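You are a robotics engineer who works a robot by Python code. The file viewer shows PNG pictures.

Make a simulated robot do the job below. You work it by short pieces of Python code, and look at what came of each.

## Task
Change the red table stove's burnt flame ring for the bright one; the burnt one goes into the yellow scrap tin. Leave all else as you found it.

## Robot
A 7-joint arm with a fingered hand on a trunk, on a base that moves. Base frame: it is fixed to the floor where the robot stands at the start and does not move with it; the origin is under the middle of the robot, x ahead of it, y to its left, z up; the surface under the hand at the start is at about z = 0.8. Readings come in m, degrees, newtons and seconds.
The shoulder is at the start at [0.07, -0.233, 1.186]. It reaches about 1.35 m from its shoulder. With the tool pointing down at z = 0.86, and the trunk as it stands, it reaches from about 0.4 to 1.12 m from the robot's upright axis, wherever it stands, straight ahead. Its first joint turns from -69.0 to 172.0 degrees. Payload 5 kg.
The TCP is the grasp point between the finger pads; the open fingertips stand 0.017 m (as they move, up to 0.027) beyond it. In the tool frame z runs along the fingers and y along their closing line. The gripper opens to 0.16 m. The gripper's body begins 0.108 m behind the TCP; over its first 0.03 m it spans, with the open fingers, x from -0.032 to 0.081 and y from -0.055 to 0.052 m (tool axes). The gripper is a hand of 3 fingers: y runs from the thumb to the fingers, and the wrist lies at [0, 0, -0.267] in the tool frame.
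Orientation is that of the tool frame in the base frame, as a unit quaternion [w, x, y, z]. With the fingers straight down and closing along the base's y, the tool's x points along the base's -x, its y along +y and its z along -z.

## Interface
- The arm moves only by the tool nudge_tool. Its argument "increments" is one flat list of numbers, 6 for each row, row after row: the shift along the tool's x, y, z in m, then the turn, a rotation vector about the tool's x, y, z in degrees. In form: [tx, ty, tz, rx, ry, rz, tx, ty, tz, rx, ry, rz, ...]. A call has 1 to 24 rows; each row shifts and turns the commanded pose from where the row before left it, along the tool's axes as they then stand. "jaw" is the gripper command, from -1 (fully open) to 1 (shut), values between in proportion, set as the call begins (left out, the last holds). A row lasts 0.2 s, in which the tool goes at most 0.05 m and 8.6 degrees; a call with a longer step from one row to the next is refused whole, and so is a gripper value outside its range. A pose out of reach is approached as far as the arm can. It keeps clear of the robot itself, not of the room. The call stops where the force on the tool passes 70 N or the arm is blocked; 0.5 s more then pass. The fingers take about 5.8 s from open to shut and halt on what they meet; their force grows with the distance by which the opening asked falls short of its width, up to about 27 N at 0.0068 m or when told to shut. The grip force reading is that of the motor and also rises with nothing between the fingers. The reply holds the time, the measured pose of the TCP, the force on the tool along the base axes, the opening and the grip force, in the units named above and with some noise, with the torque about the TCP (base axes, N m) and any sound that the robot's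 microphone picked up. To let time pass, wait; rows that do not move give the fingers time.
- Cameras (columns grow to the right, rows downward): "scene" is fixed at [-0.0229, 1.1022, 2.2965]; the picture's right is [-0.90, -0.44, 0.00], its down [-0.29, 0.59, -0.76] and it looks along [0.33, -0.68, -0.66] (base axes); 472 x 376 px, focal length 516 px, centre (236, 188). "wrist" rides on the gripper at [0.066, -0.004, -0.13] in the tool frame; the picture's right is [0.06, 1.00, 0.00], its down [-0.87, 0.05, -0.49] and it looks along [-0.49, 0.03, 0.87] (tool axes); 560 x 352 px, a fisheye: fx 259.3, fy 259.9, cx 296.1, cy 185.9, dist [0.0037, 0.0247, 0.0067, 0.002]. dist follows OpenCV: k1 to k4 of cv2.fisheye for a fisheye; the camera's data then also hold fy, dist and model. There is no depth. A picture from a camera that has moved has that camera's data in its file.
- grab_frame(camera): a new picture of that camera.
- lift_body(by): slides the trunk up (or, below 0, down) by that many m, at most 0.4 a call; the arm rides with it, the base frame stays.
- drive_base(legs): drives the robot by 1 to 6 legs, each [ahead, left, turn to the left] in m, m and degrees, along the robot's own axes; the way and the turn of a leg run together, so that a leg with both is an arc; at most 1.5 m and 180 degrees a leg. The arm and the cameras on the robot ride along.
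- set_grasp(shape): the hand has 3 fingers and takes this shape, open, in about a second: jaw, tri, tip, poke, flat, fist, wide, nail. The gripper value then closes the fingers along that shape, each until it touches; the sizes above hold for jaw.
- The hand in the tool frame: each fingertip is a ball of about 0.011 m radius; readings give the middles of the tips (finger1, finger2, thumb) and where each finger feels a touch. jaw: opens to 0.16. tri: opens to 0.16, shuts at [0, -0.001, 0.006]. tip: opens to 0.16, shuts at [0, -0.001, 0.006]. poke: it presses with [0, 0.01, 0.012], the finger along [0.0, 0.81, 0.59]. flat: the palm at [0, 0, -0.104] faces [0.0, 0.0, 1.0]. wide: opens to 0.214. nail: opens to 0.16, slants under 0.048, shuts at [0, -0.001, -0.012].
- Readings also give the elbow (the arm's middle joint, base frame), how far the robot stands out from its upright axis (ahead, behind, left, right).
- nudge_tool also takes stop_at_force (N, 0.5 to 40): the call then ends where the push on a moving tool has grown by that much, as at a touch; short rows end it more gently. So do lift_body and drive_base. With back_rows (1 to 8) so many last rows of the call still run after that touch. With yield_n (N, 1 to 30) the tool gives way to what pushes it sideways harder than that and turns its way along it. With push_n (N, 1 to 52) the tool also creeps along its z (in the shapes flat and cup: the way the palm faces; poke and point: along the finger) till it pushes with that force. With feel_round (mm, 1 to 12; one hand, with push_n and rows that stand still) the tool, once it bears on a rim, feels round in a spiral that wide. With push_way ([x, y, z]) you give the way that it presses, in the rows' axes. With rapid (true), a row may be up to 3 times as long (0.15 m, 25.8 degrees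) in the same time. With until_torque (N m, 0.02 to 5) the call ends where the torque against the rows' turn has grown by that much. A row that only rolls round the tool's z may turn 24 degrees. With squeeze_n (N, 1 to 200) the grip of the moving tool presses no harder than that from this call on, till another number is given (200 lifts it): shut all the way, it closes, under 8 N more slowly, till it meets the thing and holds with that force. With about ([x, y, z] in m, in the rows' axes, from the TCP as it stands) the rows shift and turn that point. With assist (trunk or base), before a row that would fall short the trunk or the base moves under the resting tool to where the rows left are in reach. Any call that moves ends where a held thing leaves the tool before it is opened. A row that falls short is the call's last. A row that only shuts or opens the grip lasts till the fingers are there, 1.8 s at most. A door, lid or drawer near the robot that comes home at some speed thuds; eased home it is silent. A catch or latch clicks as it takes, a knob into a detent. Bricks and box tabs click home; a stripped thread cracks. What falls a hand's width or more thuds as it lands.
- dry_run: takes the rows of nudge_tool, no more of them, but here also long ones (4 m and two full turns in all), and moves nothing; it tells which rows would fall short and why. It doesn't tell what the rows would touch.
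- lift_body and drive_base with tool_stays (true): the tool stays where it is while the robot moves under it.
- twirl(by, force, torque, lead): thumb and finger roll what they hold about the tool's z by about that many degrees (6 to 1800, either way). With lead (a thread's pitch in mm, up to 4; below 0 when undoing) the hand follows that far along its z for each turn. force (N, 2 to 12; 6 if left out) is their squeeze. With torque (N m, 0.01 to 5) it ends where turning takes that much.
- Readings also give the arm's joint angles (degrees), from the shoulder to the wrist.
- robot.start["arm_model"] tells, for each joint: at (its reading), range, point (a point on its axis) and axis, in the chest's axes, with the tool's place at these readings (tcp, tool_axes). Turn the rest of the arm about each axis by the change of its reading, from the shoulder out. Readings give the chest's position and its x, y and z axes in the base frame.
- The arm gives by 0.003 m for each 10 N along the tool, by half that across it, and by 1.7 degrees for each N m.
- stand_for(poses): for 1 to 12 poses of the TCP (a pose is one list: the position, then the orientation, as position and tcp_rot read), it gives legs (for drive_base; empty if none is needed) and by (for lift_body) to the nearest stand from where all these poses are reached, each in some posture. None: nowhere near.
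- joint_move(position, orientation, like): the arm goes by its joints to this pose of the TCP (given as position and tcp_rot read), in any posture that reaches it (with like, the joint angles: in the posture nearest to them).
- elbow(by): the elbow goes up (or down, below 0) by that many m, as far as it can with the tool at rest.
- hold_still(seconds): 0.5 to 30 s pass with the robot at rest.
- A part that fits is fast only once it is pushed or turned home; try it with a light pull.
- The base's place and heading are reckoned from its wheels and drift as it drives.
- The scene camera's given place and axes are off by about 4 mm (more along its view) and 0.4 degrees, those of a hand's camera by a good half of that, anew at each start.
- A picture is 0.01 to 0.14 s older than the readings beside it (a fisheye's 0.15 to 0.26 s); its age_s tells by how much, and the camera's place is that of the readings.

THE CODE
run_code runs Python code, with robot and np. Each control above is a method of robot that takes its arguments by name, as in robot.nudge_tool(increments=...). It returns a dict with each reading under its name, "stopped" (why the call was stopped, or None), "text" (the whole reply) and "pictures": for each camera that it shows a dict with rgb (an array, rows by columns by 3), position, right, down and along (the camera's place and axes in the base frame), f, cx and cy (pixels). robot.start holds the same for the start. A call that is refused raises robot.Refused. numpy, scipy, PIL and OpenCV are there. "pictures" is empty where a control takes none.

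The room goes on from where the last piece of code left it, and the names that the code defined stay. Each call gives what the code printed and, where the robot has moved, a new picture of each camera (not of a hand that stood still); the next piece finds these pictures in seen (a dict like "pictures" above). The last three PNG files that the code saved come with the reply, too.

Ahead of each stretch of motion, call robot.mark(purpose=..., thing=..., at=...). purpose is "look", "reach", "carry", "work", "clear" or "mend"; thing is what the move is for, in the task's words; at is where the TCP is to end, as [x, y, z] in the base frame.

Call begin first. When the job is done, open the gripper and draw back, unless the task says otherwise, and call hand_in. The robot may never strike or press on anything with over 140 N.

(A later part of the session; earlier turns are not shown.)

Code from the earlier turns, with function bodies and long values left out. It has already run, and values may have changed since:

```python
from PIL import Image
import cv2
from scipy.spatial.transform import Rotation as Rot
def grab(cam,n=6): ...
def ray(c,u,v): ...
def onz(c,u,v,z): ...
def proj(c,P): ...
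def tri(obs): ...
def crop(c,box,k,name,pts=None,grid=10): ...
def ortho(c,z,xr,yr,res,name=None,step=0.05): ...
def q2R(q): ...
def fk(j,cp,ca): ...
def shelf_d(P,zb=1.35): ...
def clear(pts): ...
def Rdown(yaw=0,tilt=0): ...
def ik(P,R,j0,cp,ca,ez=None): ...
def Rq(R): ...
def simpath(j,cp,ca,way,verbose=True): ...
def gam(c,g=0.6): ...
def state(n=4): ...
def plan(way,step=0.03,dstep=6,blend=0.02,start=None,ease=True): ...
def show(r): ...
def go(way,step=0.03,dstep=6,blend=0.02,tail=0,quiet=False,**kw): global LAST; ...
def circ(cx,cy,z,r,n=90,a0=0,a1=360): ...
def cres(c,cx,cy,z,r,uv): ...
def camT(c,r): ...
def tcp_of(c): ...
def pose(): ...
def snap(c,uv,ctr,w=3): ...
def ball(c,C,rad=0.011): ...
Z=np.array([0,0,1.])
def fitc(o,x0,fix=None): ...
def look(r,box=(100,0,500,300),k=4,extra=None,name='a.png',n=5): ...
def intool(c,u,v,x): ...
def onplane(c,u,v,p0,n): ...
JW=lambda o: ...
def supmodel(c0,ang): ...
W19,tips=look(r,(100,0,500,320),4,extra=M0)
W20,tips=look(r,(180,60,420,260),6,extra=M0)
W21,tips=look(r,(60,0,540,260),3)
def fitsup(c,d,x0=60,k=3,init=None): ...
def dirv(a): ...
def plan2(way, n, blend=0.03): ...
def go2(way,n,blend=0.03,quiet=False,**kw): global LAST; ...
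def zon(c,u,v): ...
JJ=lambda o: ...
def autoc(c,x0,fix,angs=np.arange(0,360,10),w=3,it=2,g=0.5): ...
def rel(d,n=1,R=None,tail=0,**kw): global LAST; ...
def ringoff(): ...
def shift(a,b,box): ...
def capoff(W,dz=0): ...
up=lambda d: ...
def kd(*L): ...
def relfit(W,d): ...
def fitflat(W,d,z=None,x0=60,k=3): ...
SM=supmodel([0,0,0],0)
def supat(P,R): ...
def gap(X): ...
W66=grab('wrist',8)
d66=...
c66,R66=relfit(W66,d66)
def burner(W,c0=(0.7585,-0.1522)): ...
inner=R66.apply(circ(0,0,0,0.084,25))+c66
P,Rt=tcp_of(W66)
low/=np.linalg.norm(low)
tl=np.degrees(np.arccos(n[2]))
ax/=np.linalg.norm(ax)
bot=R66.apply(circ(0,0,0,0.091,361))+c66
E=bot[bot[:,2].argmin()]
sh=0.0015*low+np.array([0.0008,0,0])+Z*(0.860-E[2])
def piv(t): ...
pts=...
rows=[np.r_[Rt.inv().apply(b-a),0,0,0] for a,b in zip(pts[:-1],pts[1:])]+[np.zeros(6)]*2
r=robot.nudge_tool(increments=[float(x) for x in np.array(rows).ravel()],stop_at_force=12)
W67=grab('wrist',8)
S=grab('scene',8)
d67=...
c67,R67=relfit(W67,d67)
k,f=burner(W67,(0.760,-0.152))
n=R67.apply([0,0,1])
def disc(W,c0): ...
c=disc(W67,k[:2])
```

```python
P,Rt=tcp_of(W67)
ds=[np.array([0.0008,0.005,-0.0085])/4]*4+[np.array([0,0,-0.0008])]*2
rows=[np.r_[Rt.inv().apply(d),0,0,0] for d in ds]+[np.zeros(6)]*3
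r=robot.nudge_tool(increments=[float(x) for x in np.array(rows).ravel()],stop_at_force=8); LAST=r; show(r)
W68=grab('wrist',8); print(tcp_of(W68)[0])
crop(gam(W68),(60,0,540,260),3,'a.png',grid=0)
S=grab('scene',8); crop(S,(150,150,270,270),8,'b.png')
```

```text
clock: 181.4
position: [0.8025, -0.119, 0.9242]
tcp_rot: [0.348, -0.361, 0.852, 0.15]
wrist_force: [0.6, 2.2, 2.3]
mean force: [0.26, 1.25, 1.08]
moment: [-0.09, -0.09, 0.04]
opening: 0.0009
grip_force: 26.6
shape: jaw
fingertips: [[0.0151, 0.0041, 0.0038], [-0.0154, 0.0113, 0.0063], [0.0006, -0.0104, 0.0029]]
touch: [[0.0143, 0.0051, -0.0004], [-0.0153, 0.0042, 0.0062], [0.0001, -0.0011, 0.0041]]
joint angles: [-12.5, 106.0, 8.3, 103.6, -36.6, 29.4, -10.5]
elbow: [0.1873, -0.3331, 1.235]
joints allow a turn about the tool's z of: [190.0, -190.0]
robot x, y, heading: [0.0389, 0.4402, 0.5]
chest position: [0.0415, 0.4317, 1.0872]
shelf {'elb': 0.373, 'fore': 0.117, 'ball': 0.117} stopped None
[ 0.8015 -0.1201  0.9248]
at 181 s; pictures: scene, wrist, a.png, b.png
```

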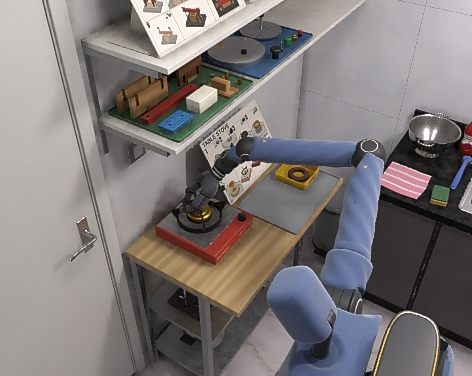

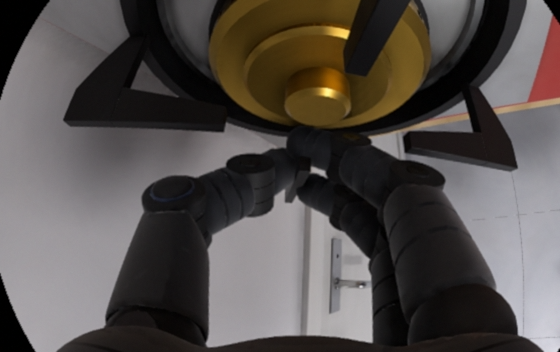

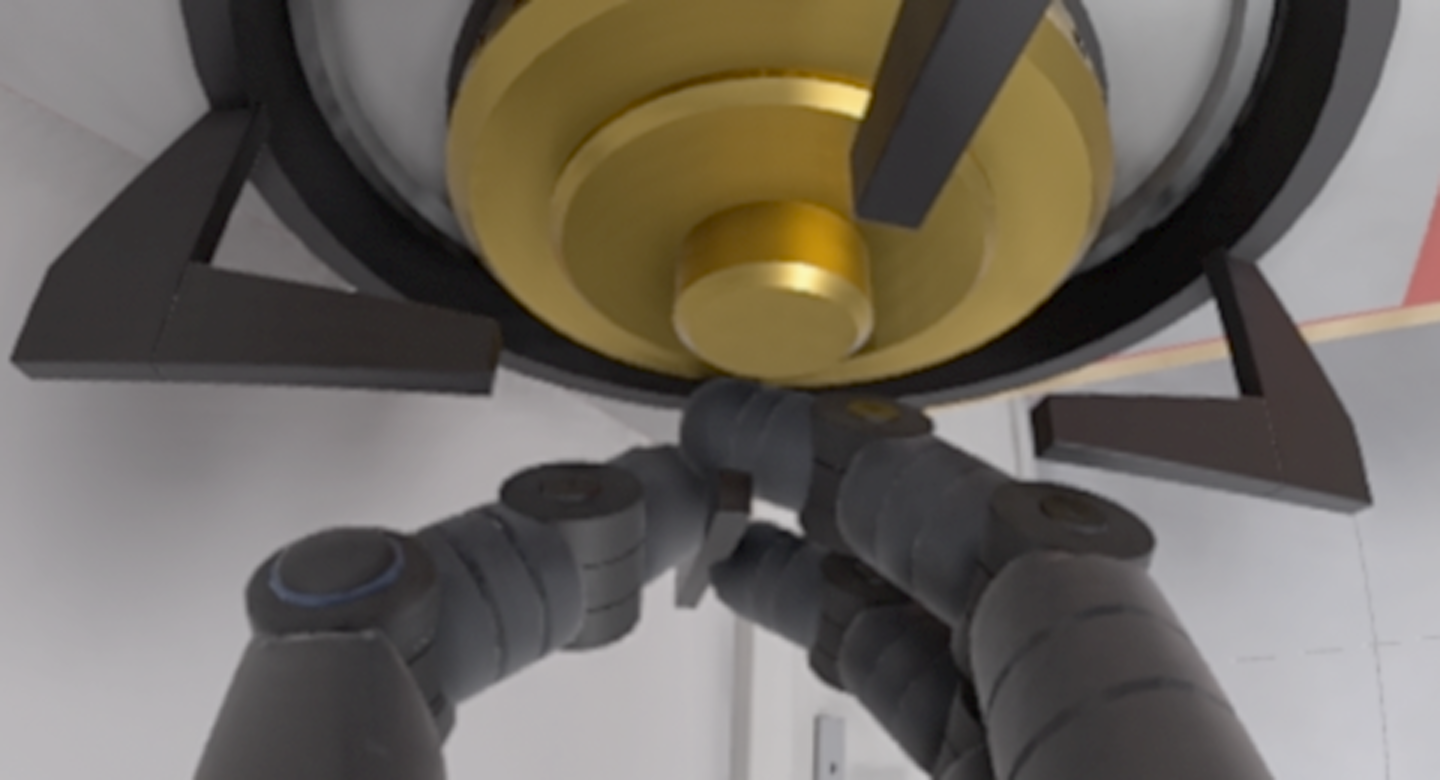

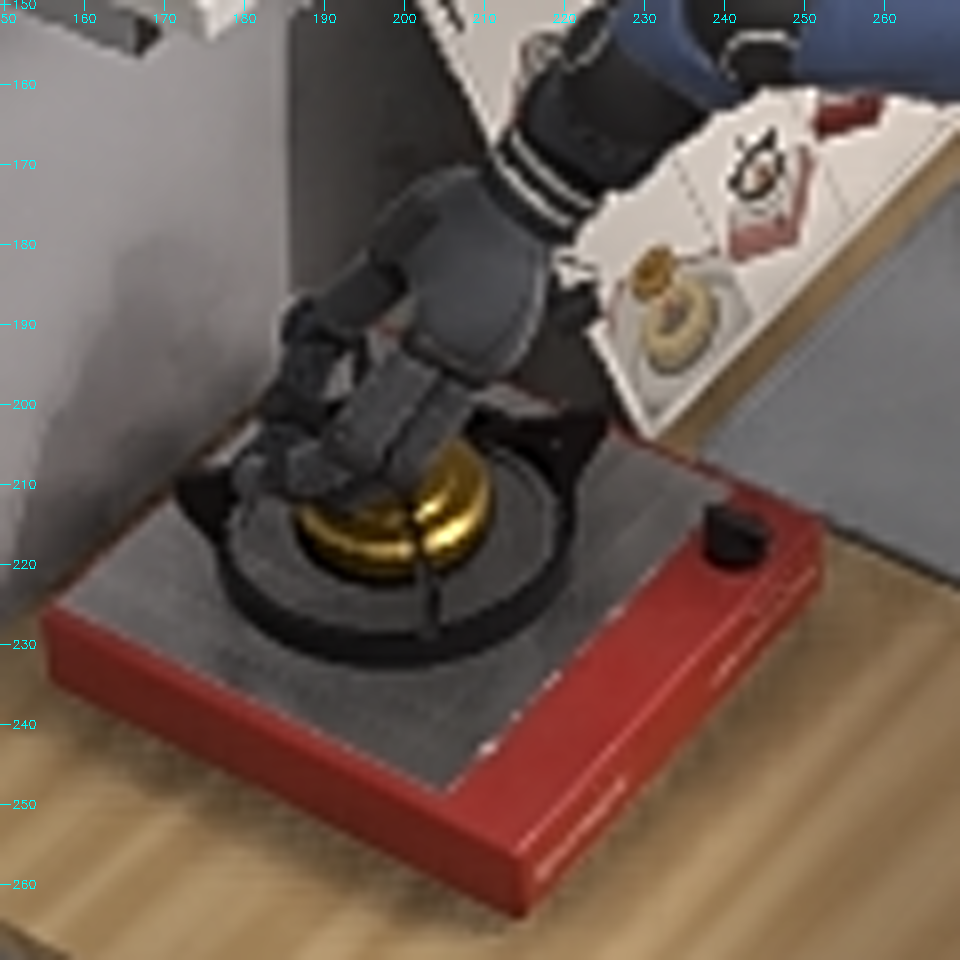

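```python
d68=kd((489,375),(492,394),(498,321),(10,359),(28,379),(191,262),(1052,443),(1037,458),(1048,395),(1373,502),(1354,513),(1264,397),(858,217),(919,228),(676,606))
c68,R68=relfit(W68,d68)
k,f=burner(W68,(0.761,-0.152)); c=disc(W68,k[:2])
crop(gam(W68,0.4),(130,0,530,200),3,'a.png',grid=0)
crop(gam(W21,0.4),(110,0,510,200),3,'b.png',grid=0)
```

```text
sup [ 0.7595 -0.153   0.8625] yaw pitch roll [40.1 -0.3  0.1] rms 1.46
lowest [ 0.723  -0.2364  0.8619] highest 0.8629621859839248
  TCP in support [ 0.0537 -0.0017  0.0621] hand rel [-0.1  0.8  5.8]
knob [ 0.763 -0.152  0.913  0.013] 0.37 ring [ 0.7623 -0.1515  0.8965  0.0459] 0.15
disc [ 0.7623 -0.1535  0.9005  0.031 ] 0.28
at 181 s; pictures: a.png, b.png
```

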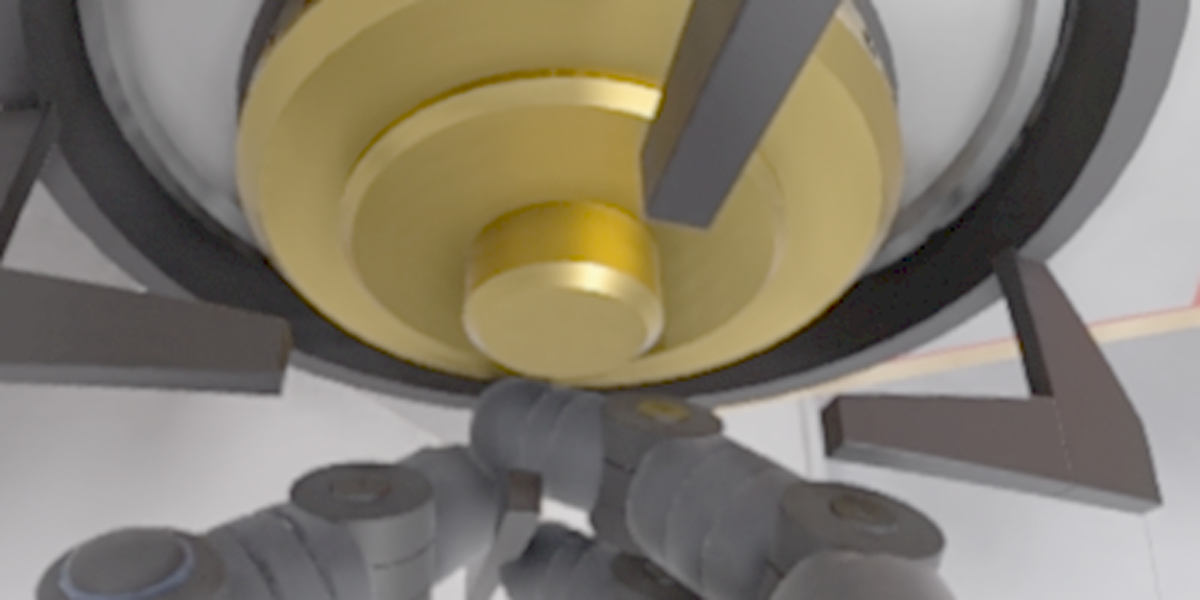

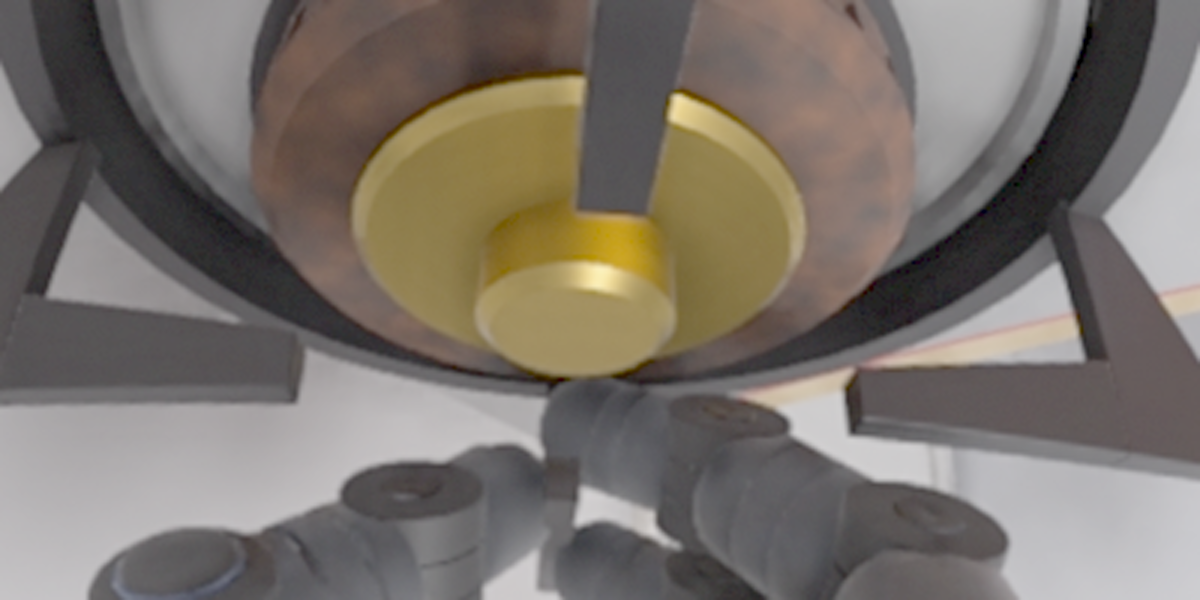

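```python
robot.mark(purpose="clear",thing="pan support",at=[0.62,-0.2,1.03])
r=robot.nudge_tool(increments=[0.0]*30,jaw=JJ(0.025)); LAST=r; show(r)
W69=grab('wrist',12); print(tcp_of(W69)[0])
crop(gam(W69),(60,0,540,260),3,'a.png',grid=0)
crop(gam(W69,0.4),(130,0,530,200),3,'b.png',grid=0)
```

```text
clock: 184.2
position: [0.8013, -0.1189, 0.9242]
tcp_rot: [0.348, -0.361, 0.852, 0.15]
wrist_force: [0.0, 1.1, -0.3]
mean force: [0.56, 0.2, -0.24]
moment: [-0.01, -0.01, -0.01]
opening: 0.0238
grip_force: 0.0
shape: jaw
fingertips: [[0.0152, 0.0228, 0.0063], [-0.0152, 0.0232, 0.007], [-0.0003, -0.0257, 0.0045]]
joint angles: [-12.4, 106.0, 8.3, 103.6, -36.7, 29.5, -10.4]
elbow: [0.1851, -0.3329, 1.2316]
joints allow a turn about the tool's z of: [190.0, -190.0]
robot x, y, heading: [0.0389, 0.4402, 0.5]
chest position: [0.0416, 0.4314, 1.0872]
shelf {'elb': 0.373, 'fore': 0.117, 'ball': 0.117} stopped None
[ 0.801  -0.1209  0.9245]
at 184 s; pictures: scene, wrist, a.png, b.png
```

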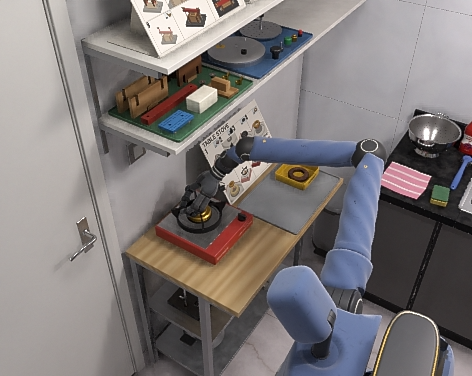

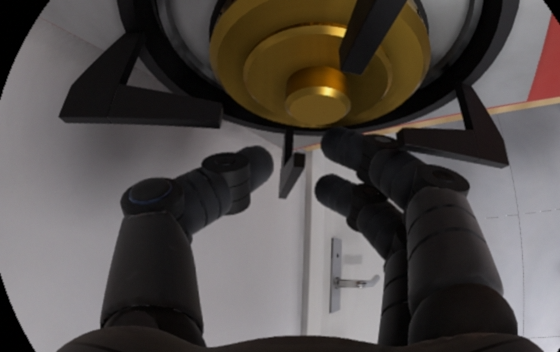

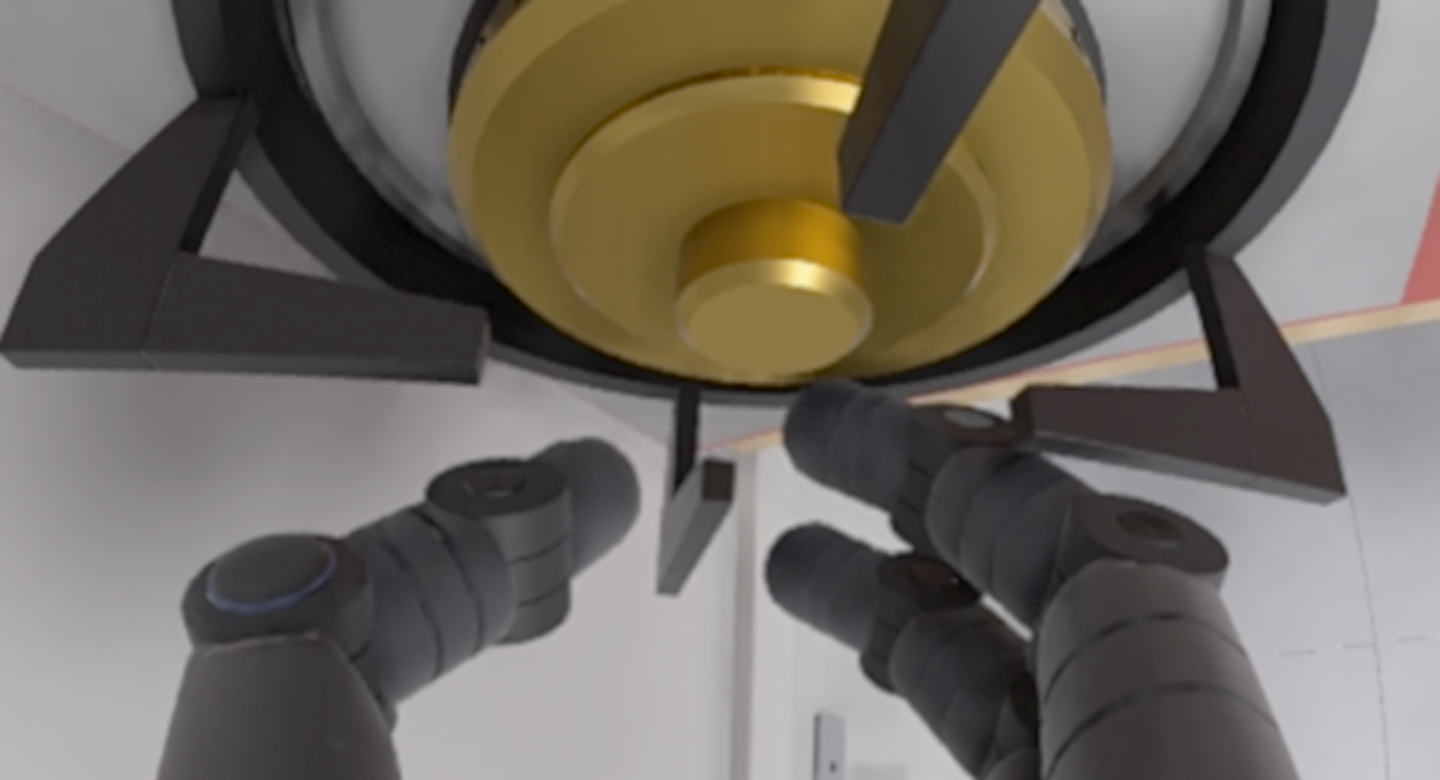

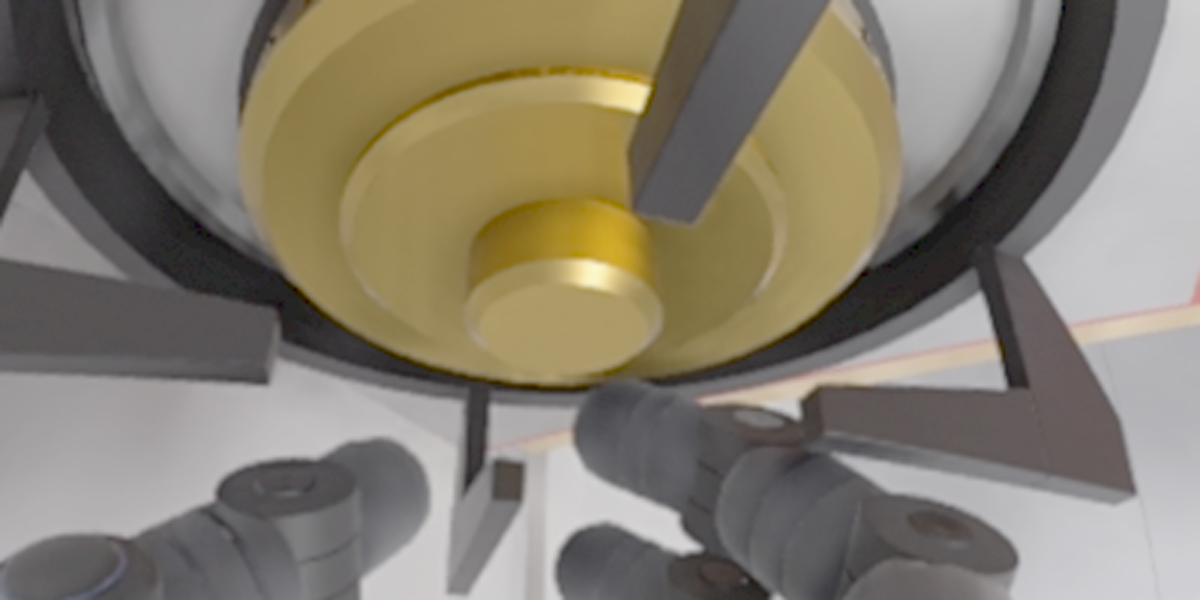

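```python
d69=kd((475,364),(478,383),(487,308),(0,349),(14,367),(179,251),(1031,434),(1015,450),(1028,386),(1346,493),(1329,503),(1240,389),(844,211),(903,224),(657,593))
c69,R69=relfit(W69,d69)
k,f=burner(W69,(0.761,-0.153)); c=disc(W69,k[:2])
P,Rt=tcp_of(W69)
way=[(P+Z*0.06,Rt),([0.60,-0.22,1.04],Rdown(30,45))]
rows=plan2(way,14,0.02); p,R=P.copy(),Rt
for w in rows:
    p=p+R.apply(w[:3]); R=R*Rot.from_rotvec(w[3:],degrees=True); print(p.round(3))
print(robot.dry_run(increments=[float(x) for x in rows.ravel()])['text'])
simpath(LAST['joint angles'],LAST['chest position'],LAST['chest axes'],[('a',way[0][0],46,45),('b',way[1][0],30,45)])
```

```text
sup [ 0.7607 -0.1553  0.8602] yaw pitch roll [38.6  0.4 -0.3] rms 1.52
lowest [ 0.7905 -0.0693  0.8594] highest 0.8609977755829589
  TCP in support [0.0524 0.0015 0.0647] hand rel [0.4 0.1 7.3]
knob [ 0.7616 -0.1539  0.913   0.0129] 0.3 ring [ 0.7612 -0.1532  0.8965  0.0455] 0.18
disc [ 0.7609 -0.1547  0.9005  0.031 ] 0.27
[ 0.801 -0.121  0.929]
[ 0.801 -0.121  0.941]
[ 0.801 -0.121  0.96 ]
[ 0.792 -0.125  0.986]
[ 0.769 -0.137  0.993]
[ 0.746 -0.148  1.   ]
[ 0.722 -0.16   1.006]
[ 0.699 -0.171  1.013]
[ 0.676 -0.182  1.019]
[ 0.653 -0.194  1.025]
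[ 0.63  -0.205  1.032]
[ 0.613 -0.214  1.036]
[ 0.603 -0.218  1.039]
[ 0.6  -0.22  1.04]
every row is in reach
fingertips at the last pose, as now bent (base frame): [[0.584, -0.201, 1.02], [0.602, -0.19, 1.041], [0.616, -0.238, 1.032]]
   a [ -9. 107.   9. 102. -39.  33. -10.] 0.0 [ 0.18 -0.33  1.25] [ 0.6  -0.26  1.23] 0.068
   b [ 44. 123. -44. 116. -34.  33.  -0.] 0.0 [-0.06 -0.28  1.31] [ 0.36 -0.3   1.28] 0.072
at 184 s; pictures: scene, wrist
```

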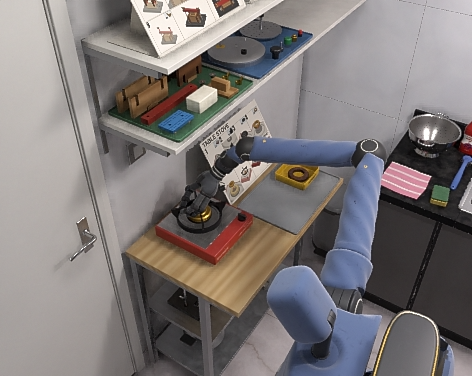

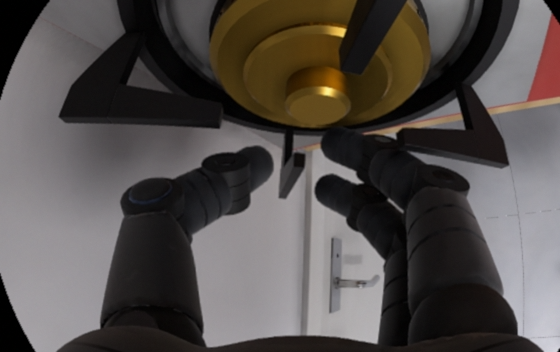

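```python
robot.mark(purpose="clear",thing="pan support",at=[0.60,-0.22,1.04])
rows=[np.r_[Rt.inv().apply([0,0,d]),0,0,0] for d in (0.005,0.012,0.015)]
r=robot.nudge_tool(increments=[float(x) for x in np.array(rows).ravel()]); LAST=r; print(r['stopped'],r['wrist_force'])
r=go2([(P+Z*0.065,Rt),([0.60,-0.22,1.04],Rdown(24,42))],14,blend=0.02,jaw=-1)
if r['opening']<0.15: r=robot.hold_still(seconds=1.5); LAST=r; print(r['opening'])
W70=grab('wrist',8); crop(gam(W70),(130,0,460,220),4,'a.png',grid=0)
S=grab('scene',8); crop(S,(120,90,350,320),5,'b.png',grid=0)
S0=dict(robot.start['pictures']['scene']); crop(S0,(120,90,350,320),5,'c.png',grid=0)
```

```text
None [-1.1, 0.1, -0.7]
clock: 189.5
position: [0.6031, -0.2187, 1.0391]
tcp_rot: [0.349, -0.195, 0.913, 0.075]
wrist_force: [0.1, 0.8, 0.2]
moment: [-0.03, 0.03, 0.02]
opening: 0.1598
grip_force: 0.2
shape: jaw
fingertips: [[0.0146, 0.0906, 0.0059], [-0.0155, 0.0902, 0.0058], [-0.0004, -0.091, 0.0052]]
joint angles: [47.8, 119.7, -39.5, 118.6, -44.9, 27.2, 4.2]
elbow: [-0.0574, -0.2977, 1.2801]
joints allow a turn about the tool's z of: [170.0, -190.0]
robot x, y, heading: [0.0389, 0.4402, 0.5]
chest position: [0.0415, 0.4315, 1.0857]
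shelf {'elb': 0.607, 'fore': 0.202, 'ball': 0.202} stopped None
at 190 s; pictures: scene, wrist, a.png, b.png, c.png
```

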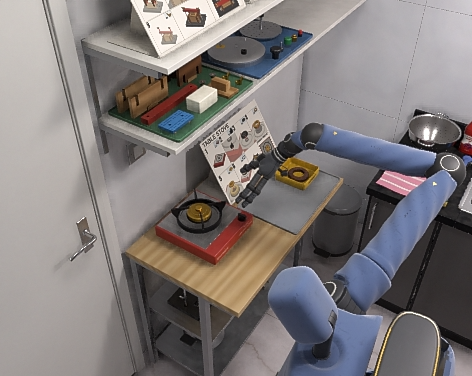

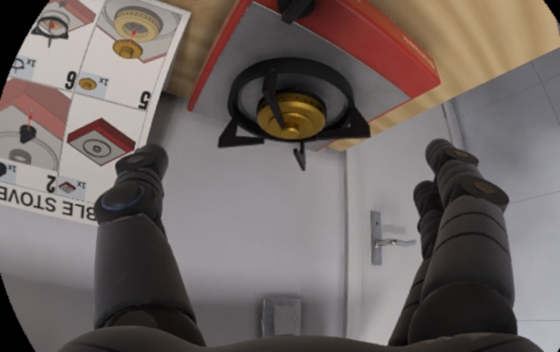

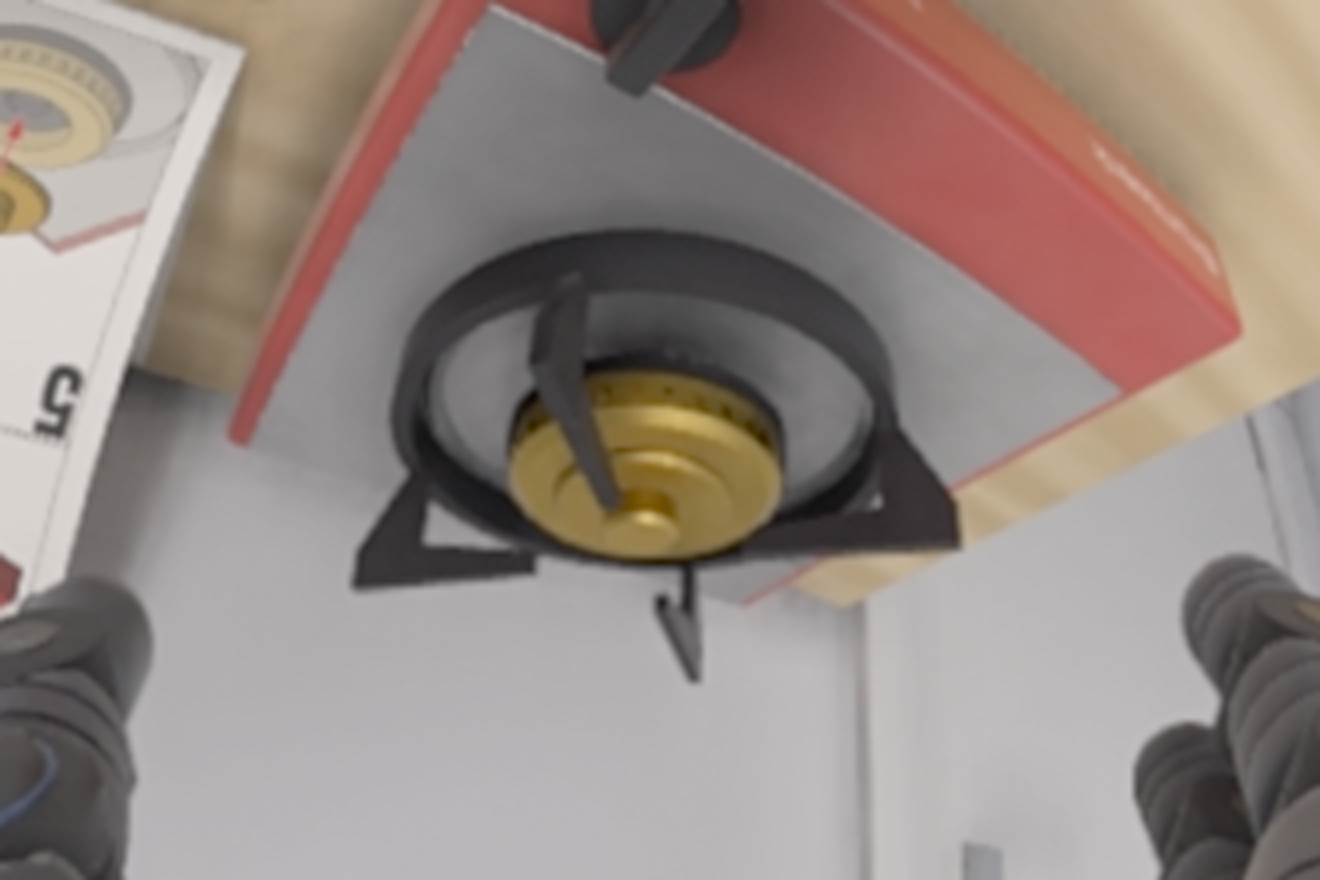

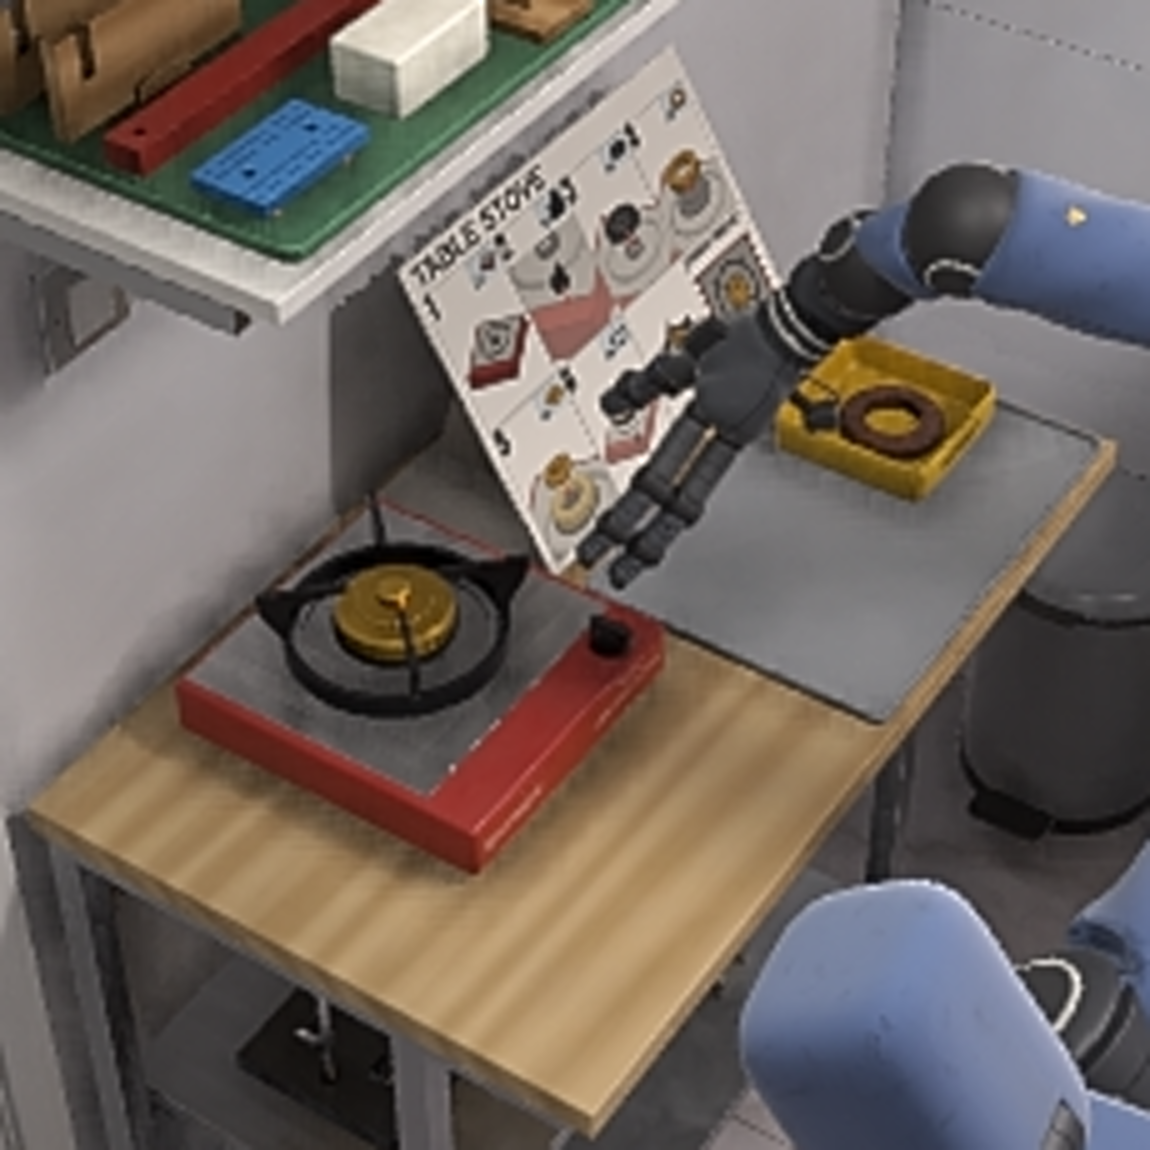

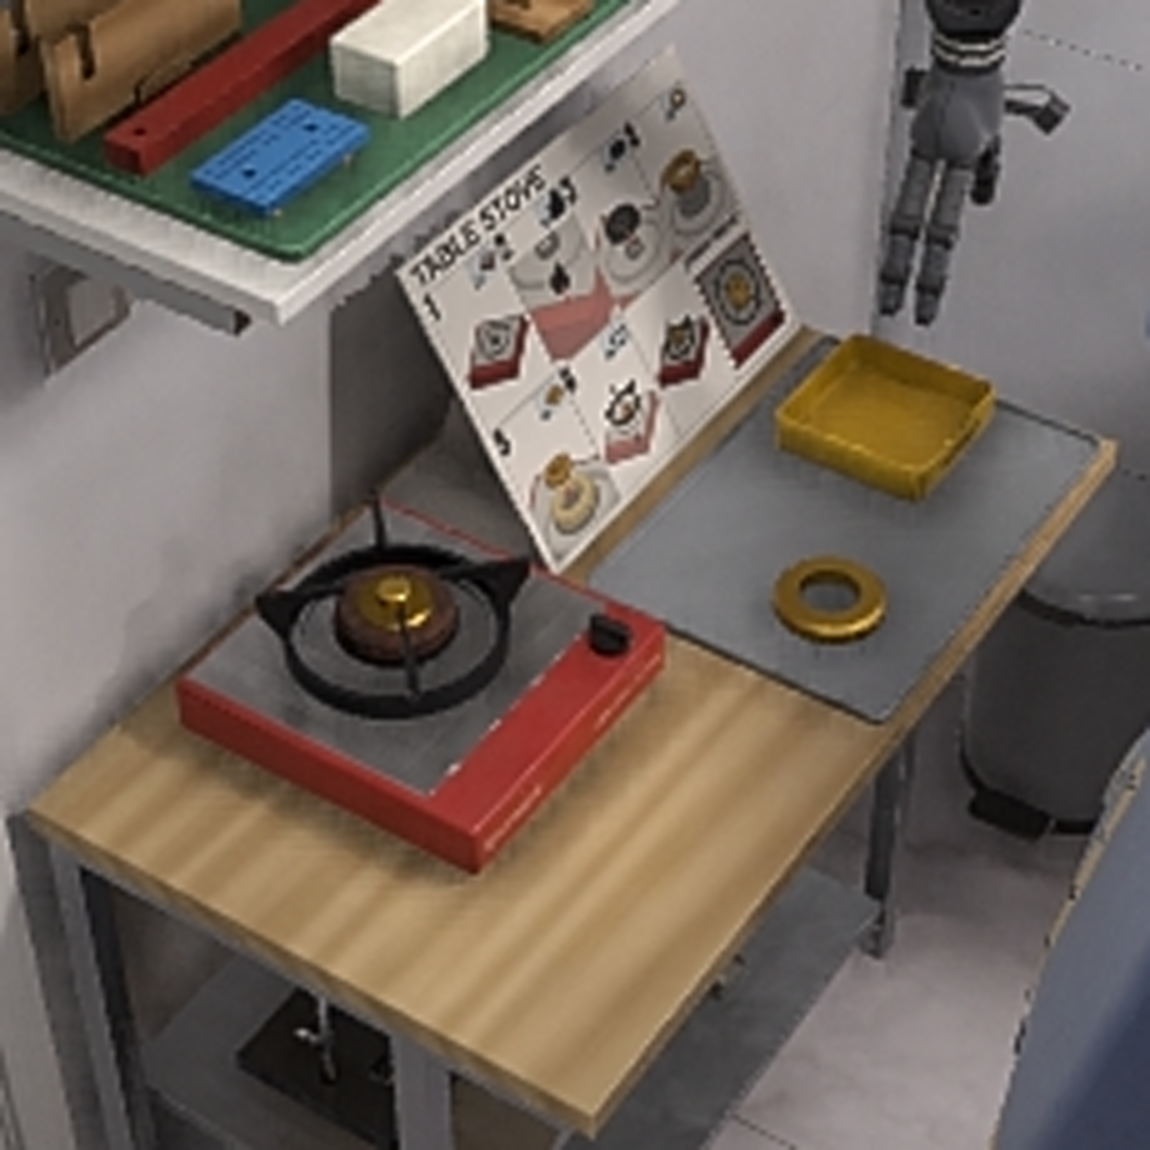

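```python
A=S0['rgb'];B=S['rgb']
im=np.hstack([A,B]); Image.fromarray(cv2.resize(im,None,fx=2,fy=2,interpolation=cv2.INTER_CUBIC)).save('a.png')
D=np.clip(np.abs(cv2.GaussianBlur(A,(3,3),0).astype(int)-cv2.GaussianBlur(B,(3,3),0).astype(int))*4,0,255).astype(np.uint8)
Image.fromarray(cv2.resize(D,None,fx=2.5,fy=2.5)).save('b.png')
```

```text
at 190 s; pictures: a.png, b.png
```

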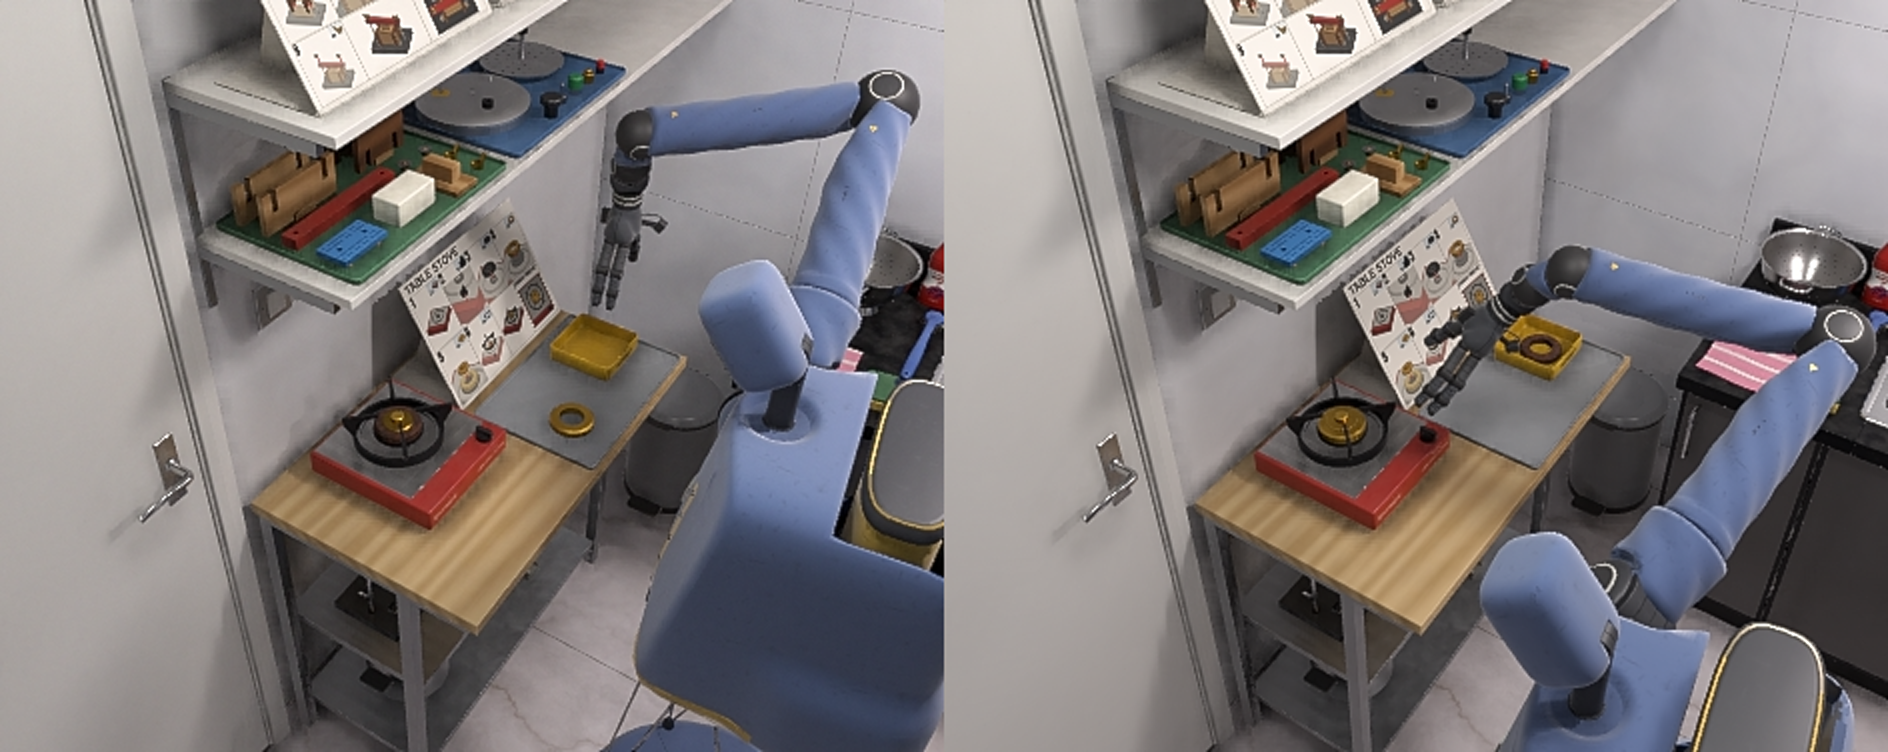

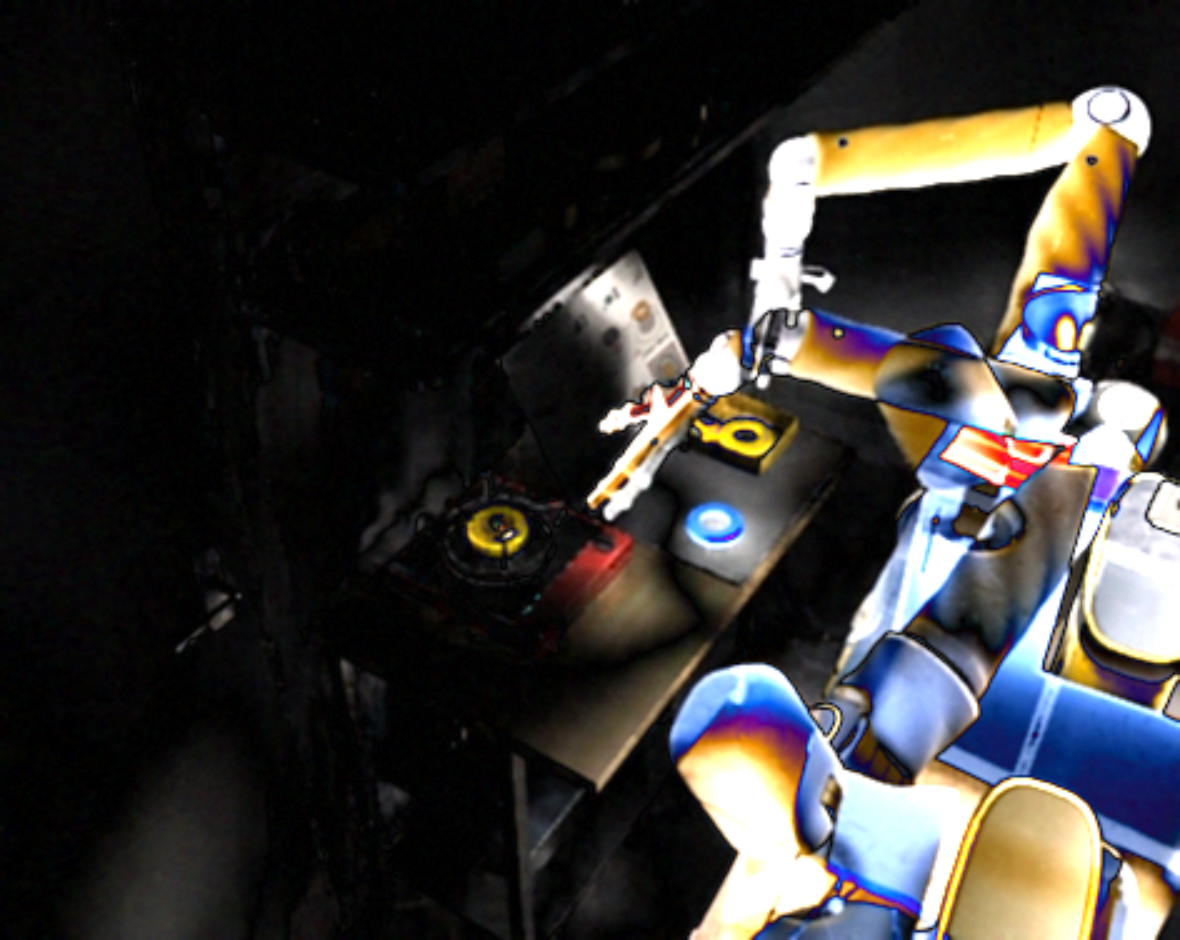

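Request:
hand_in()

```text
Handed in.
```

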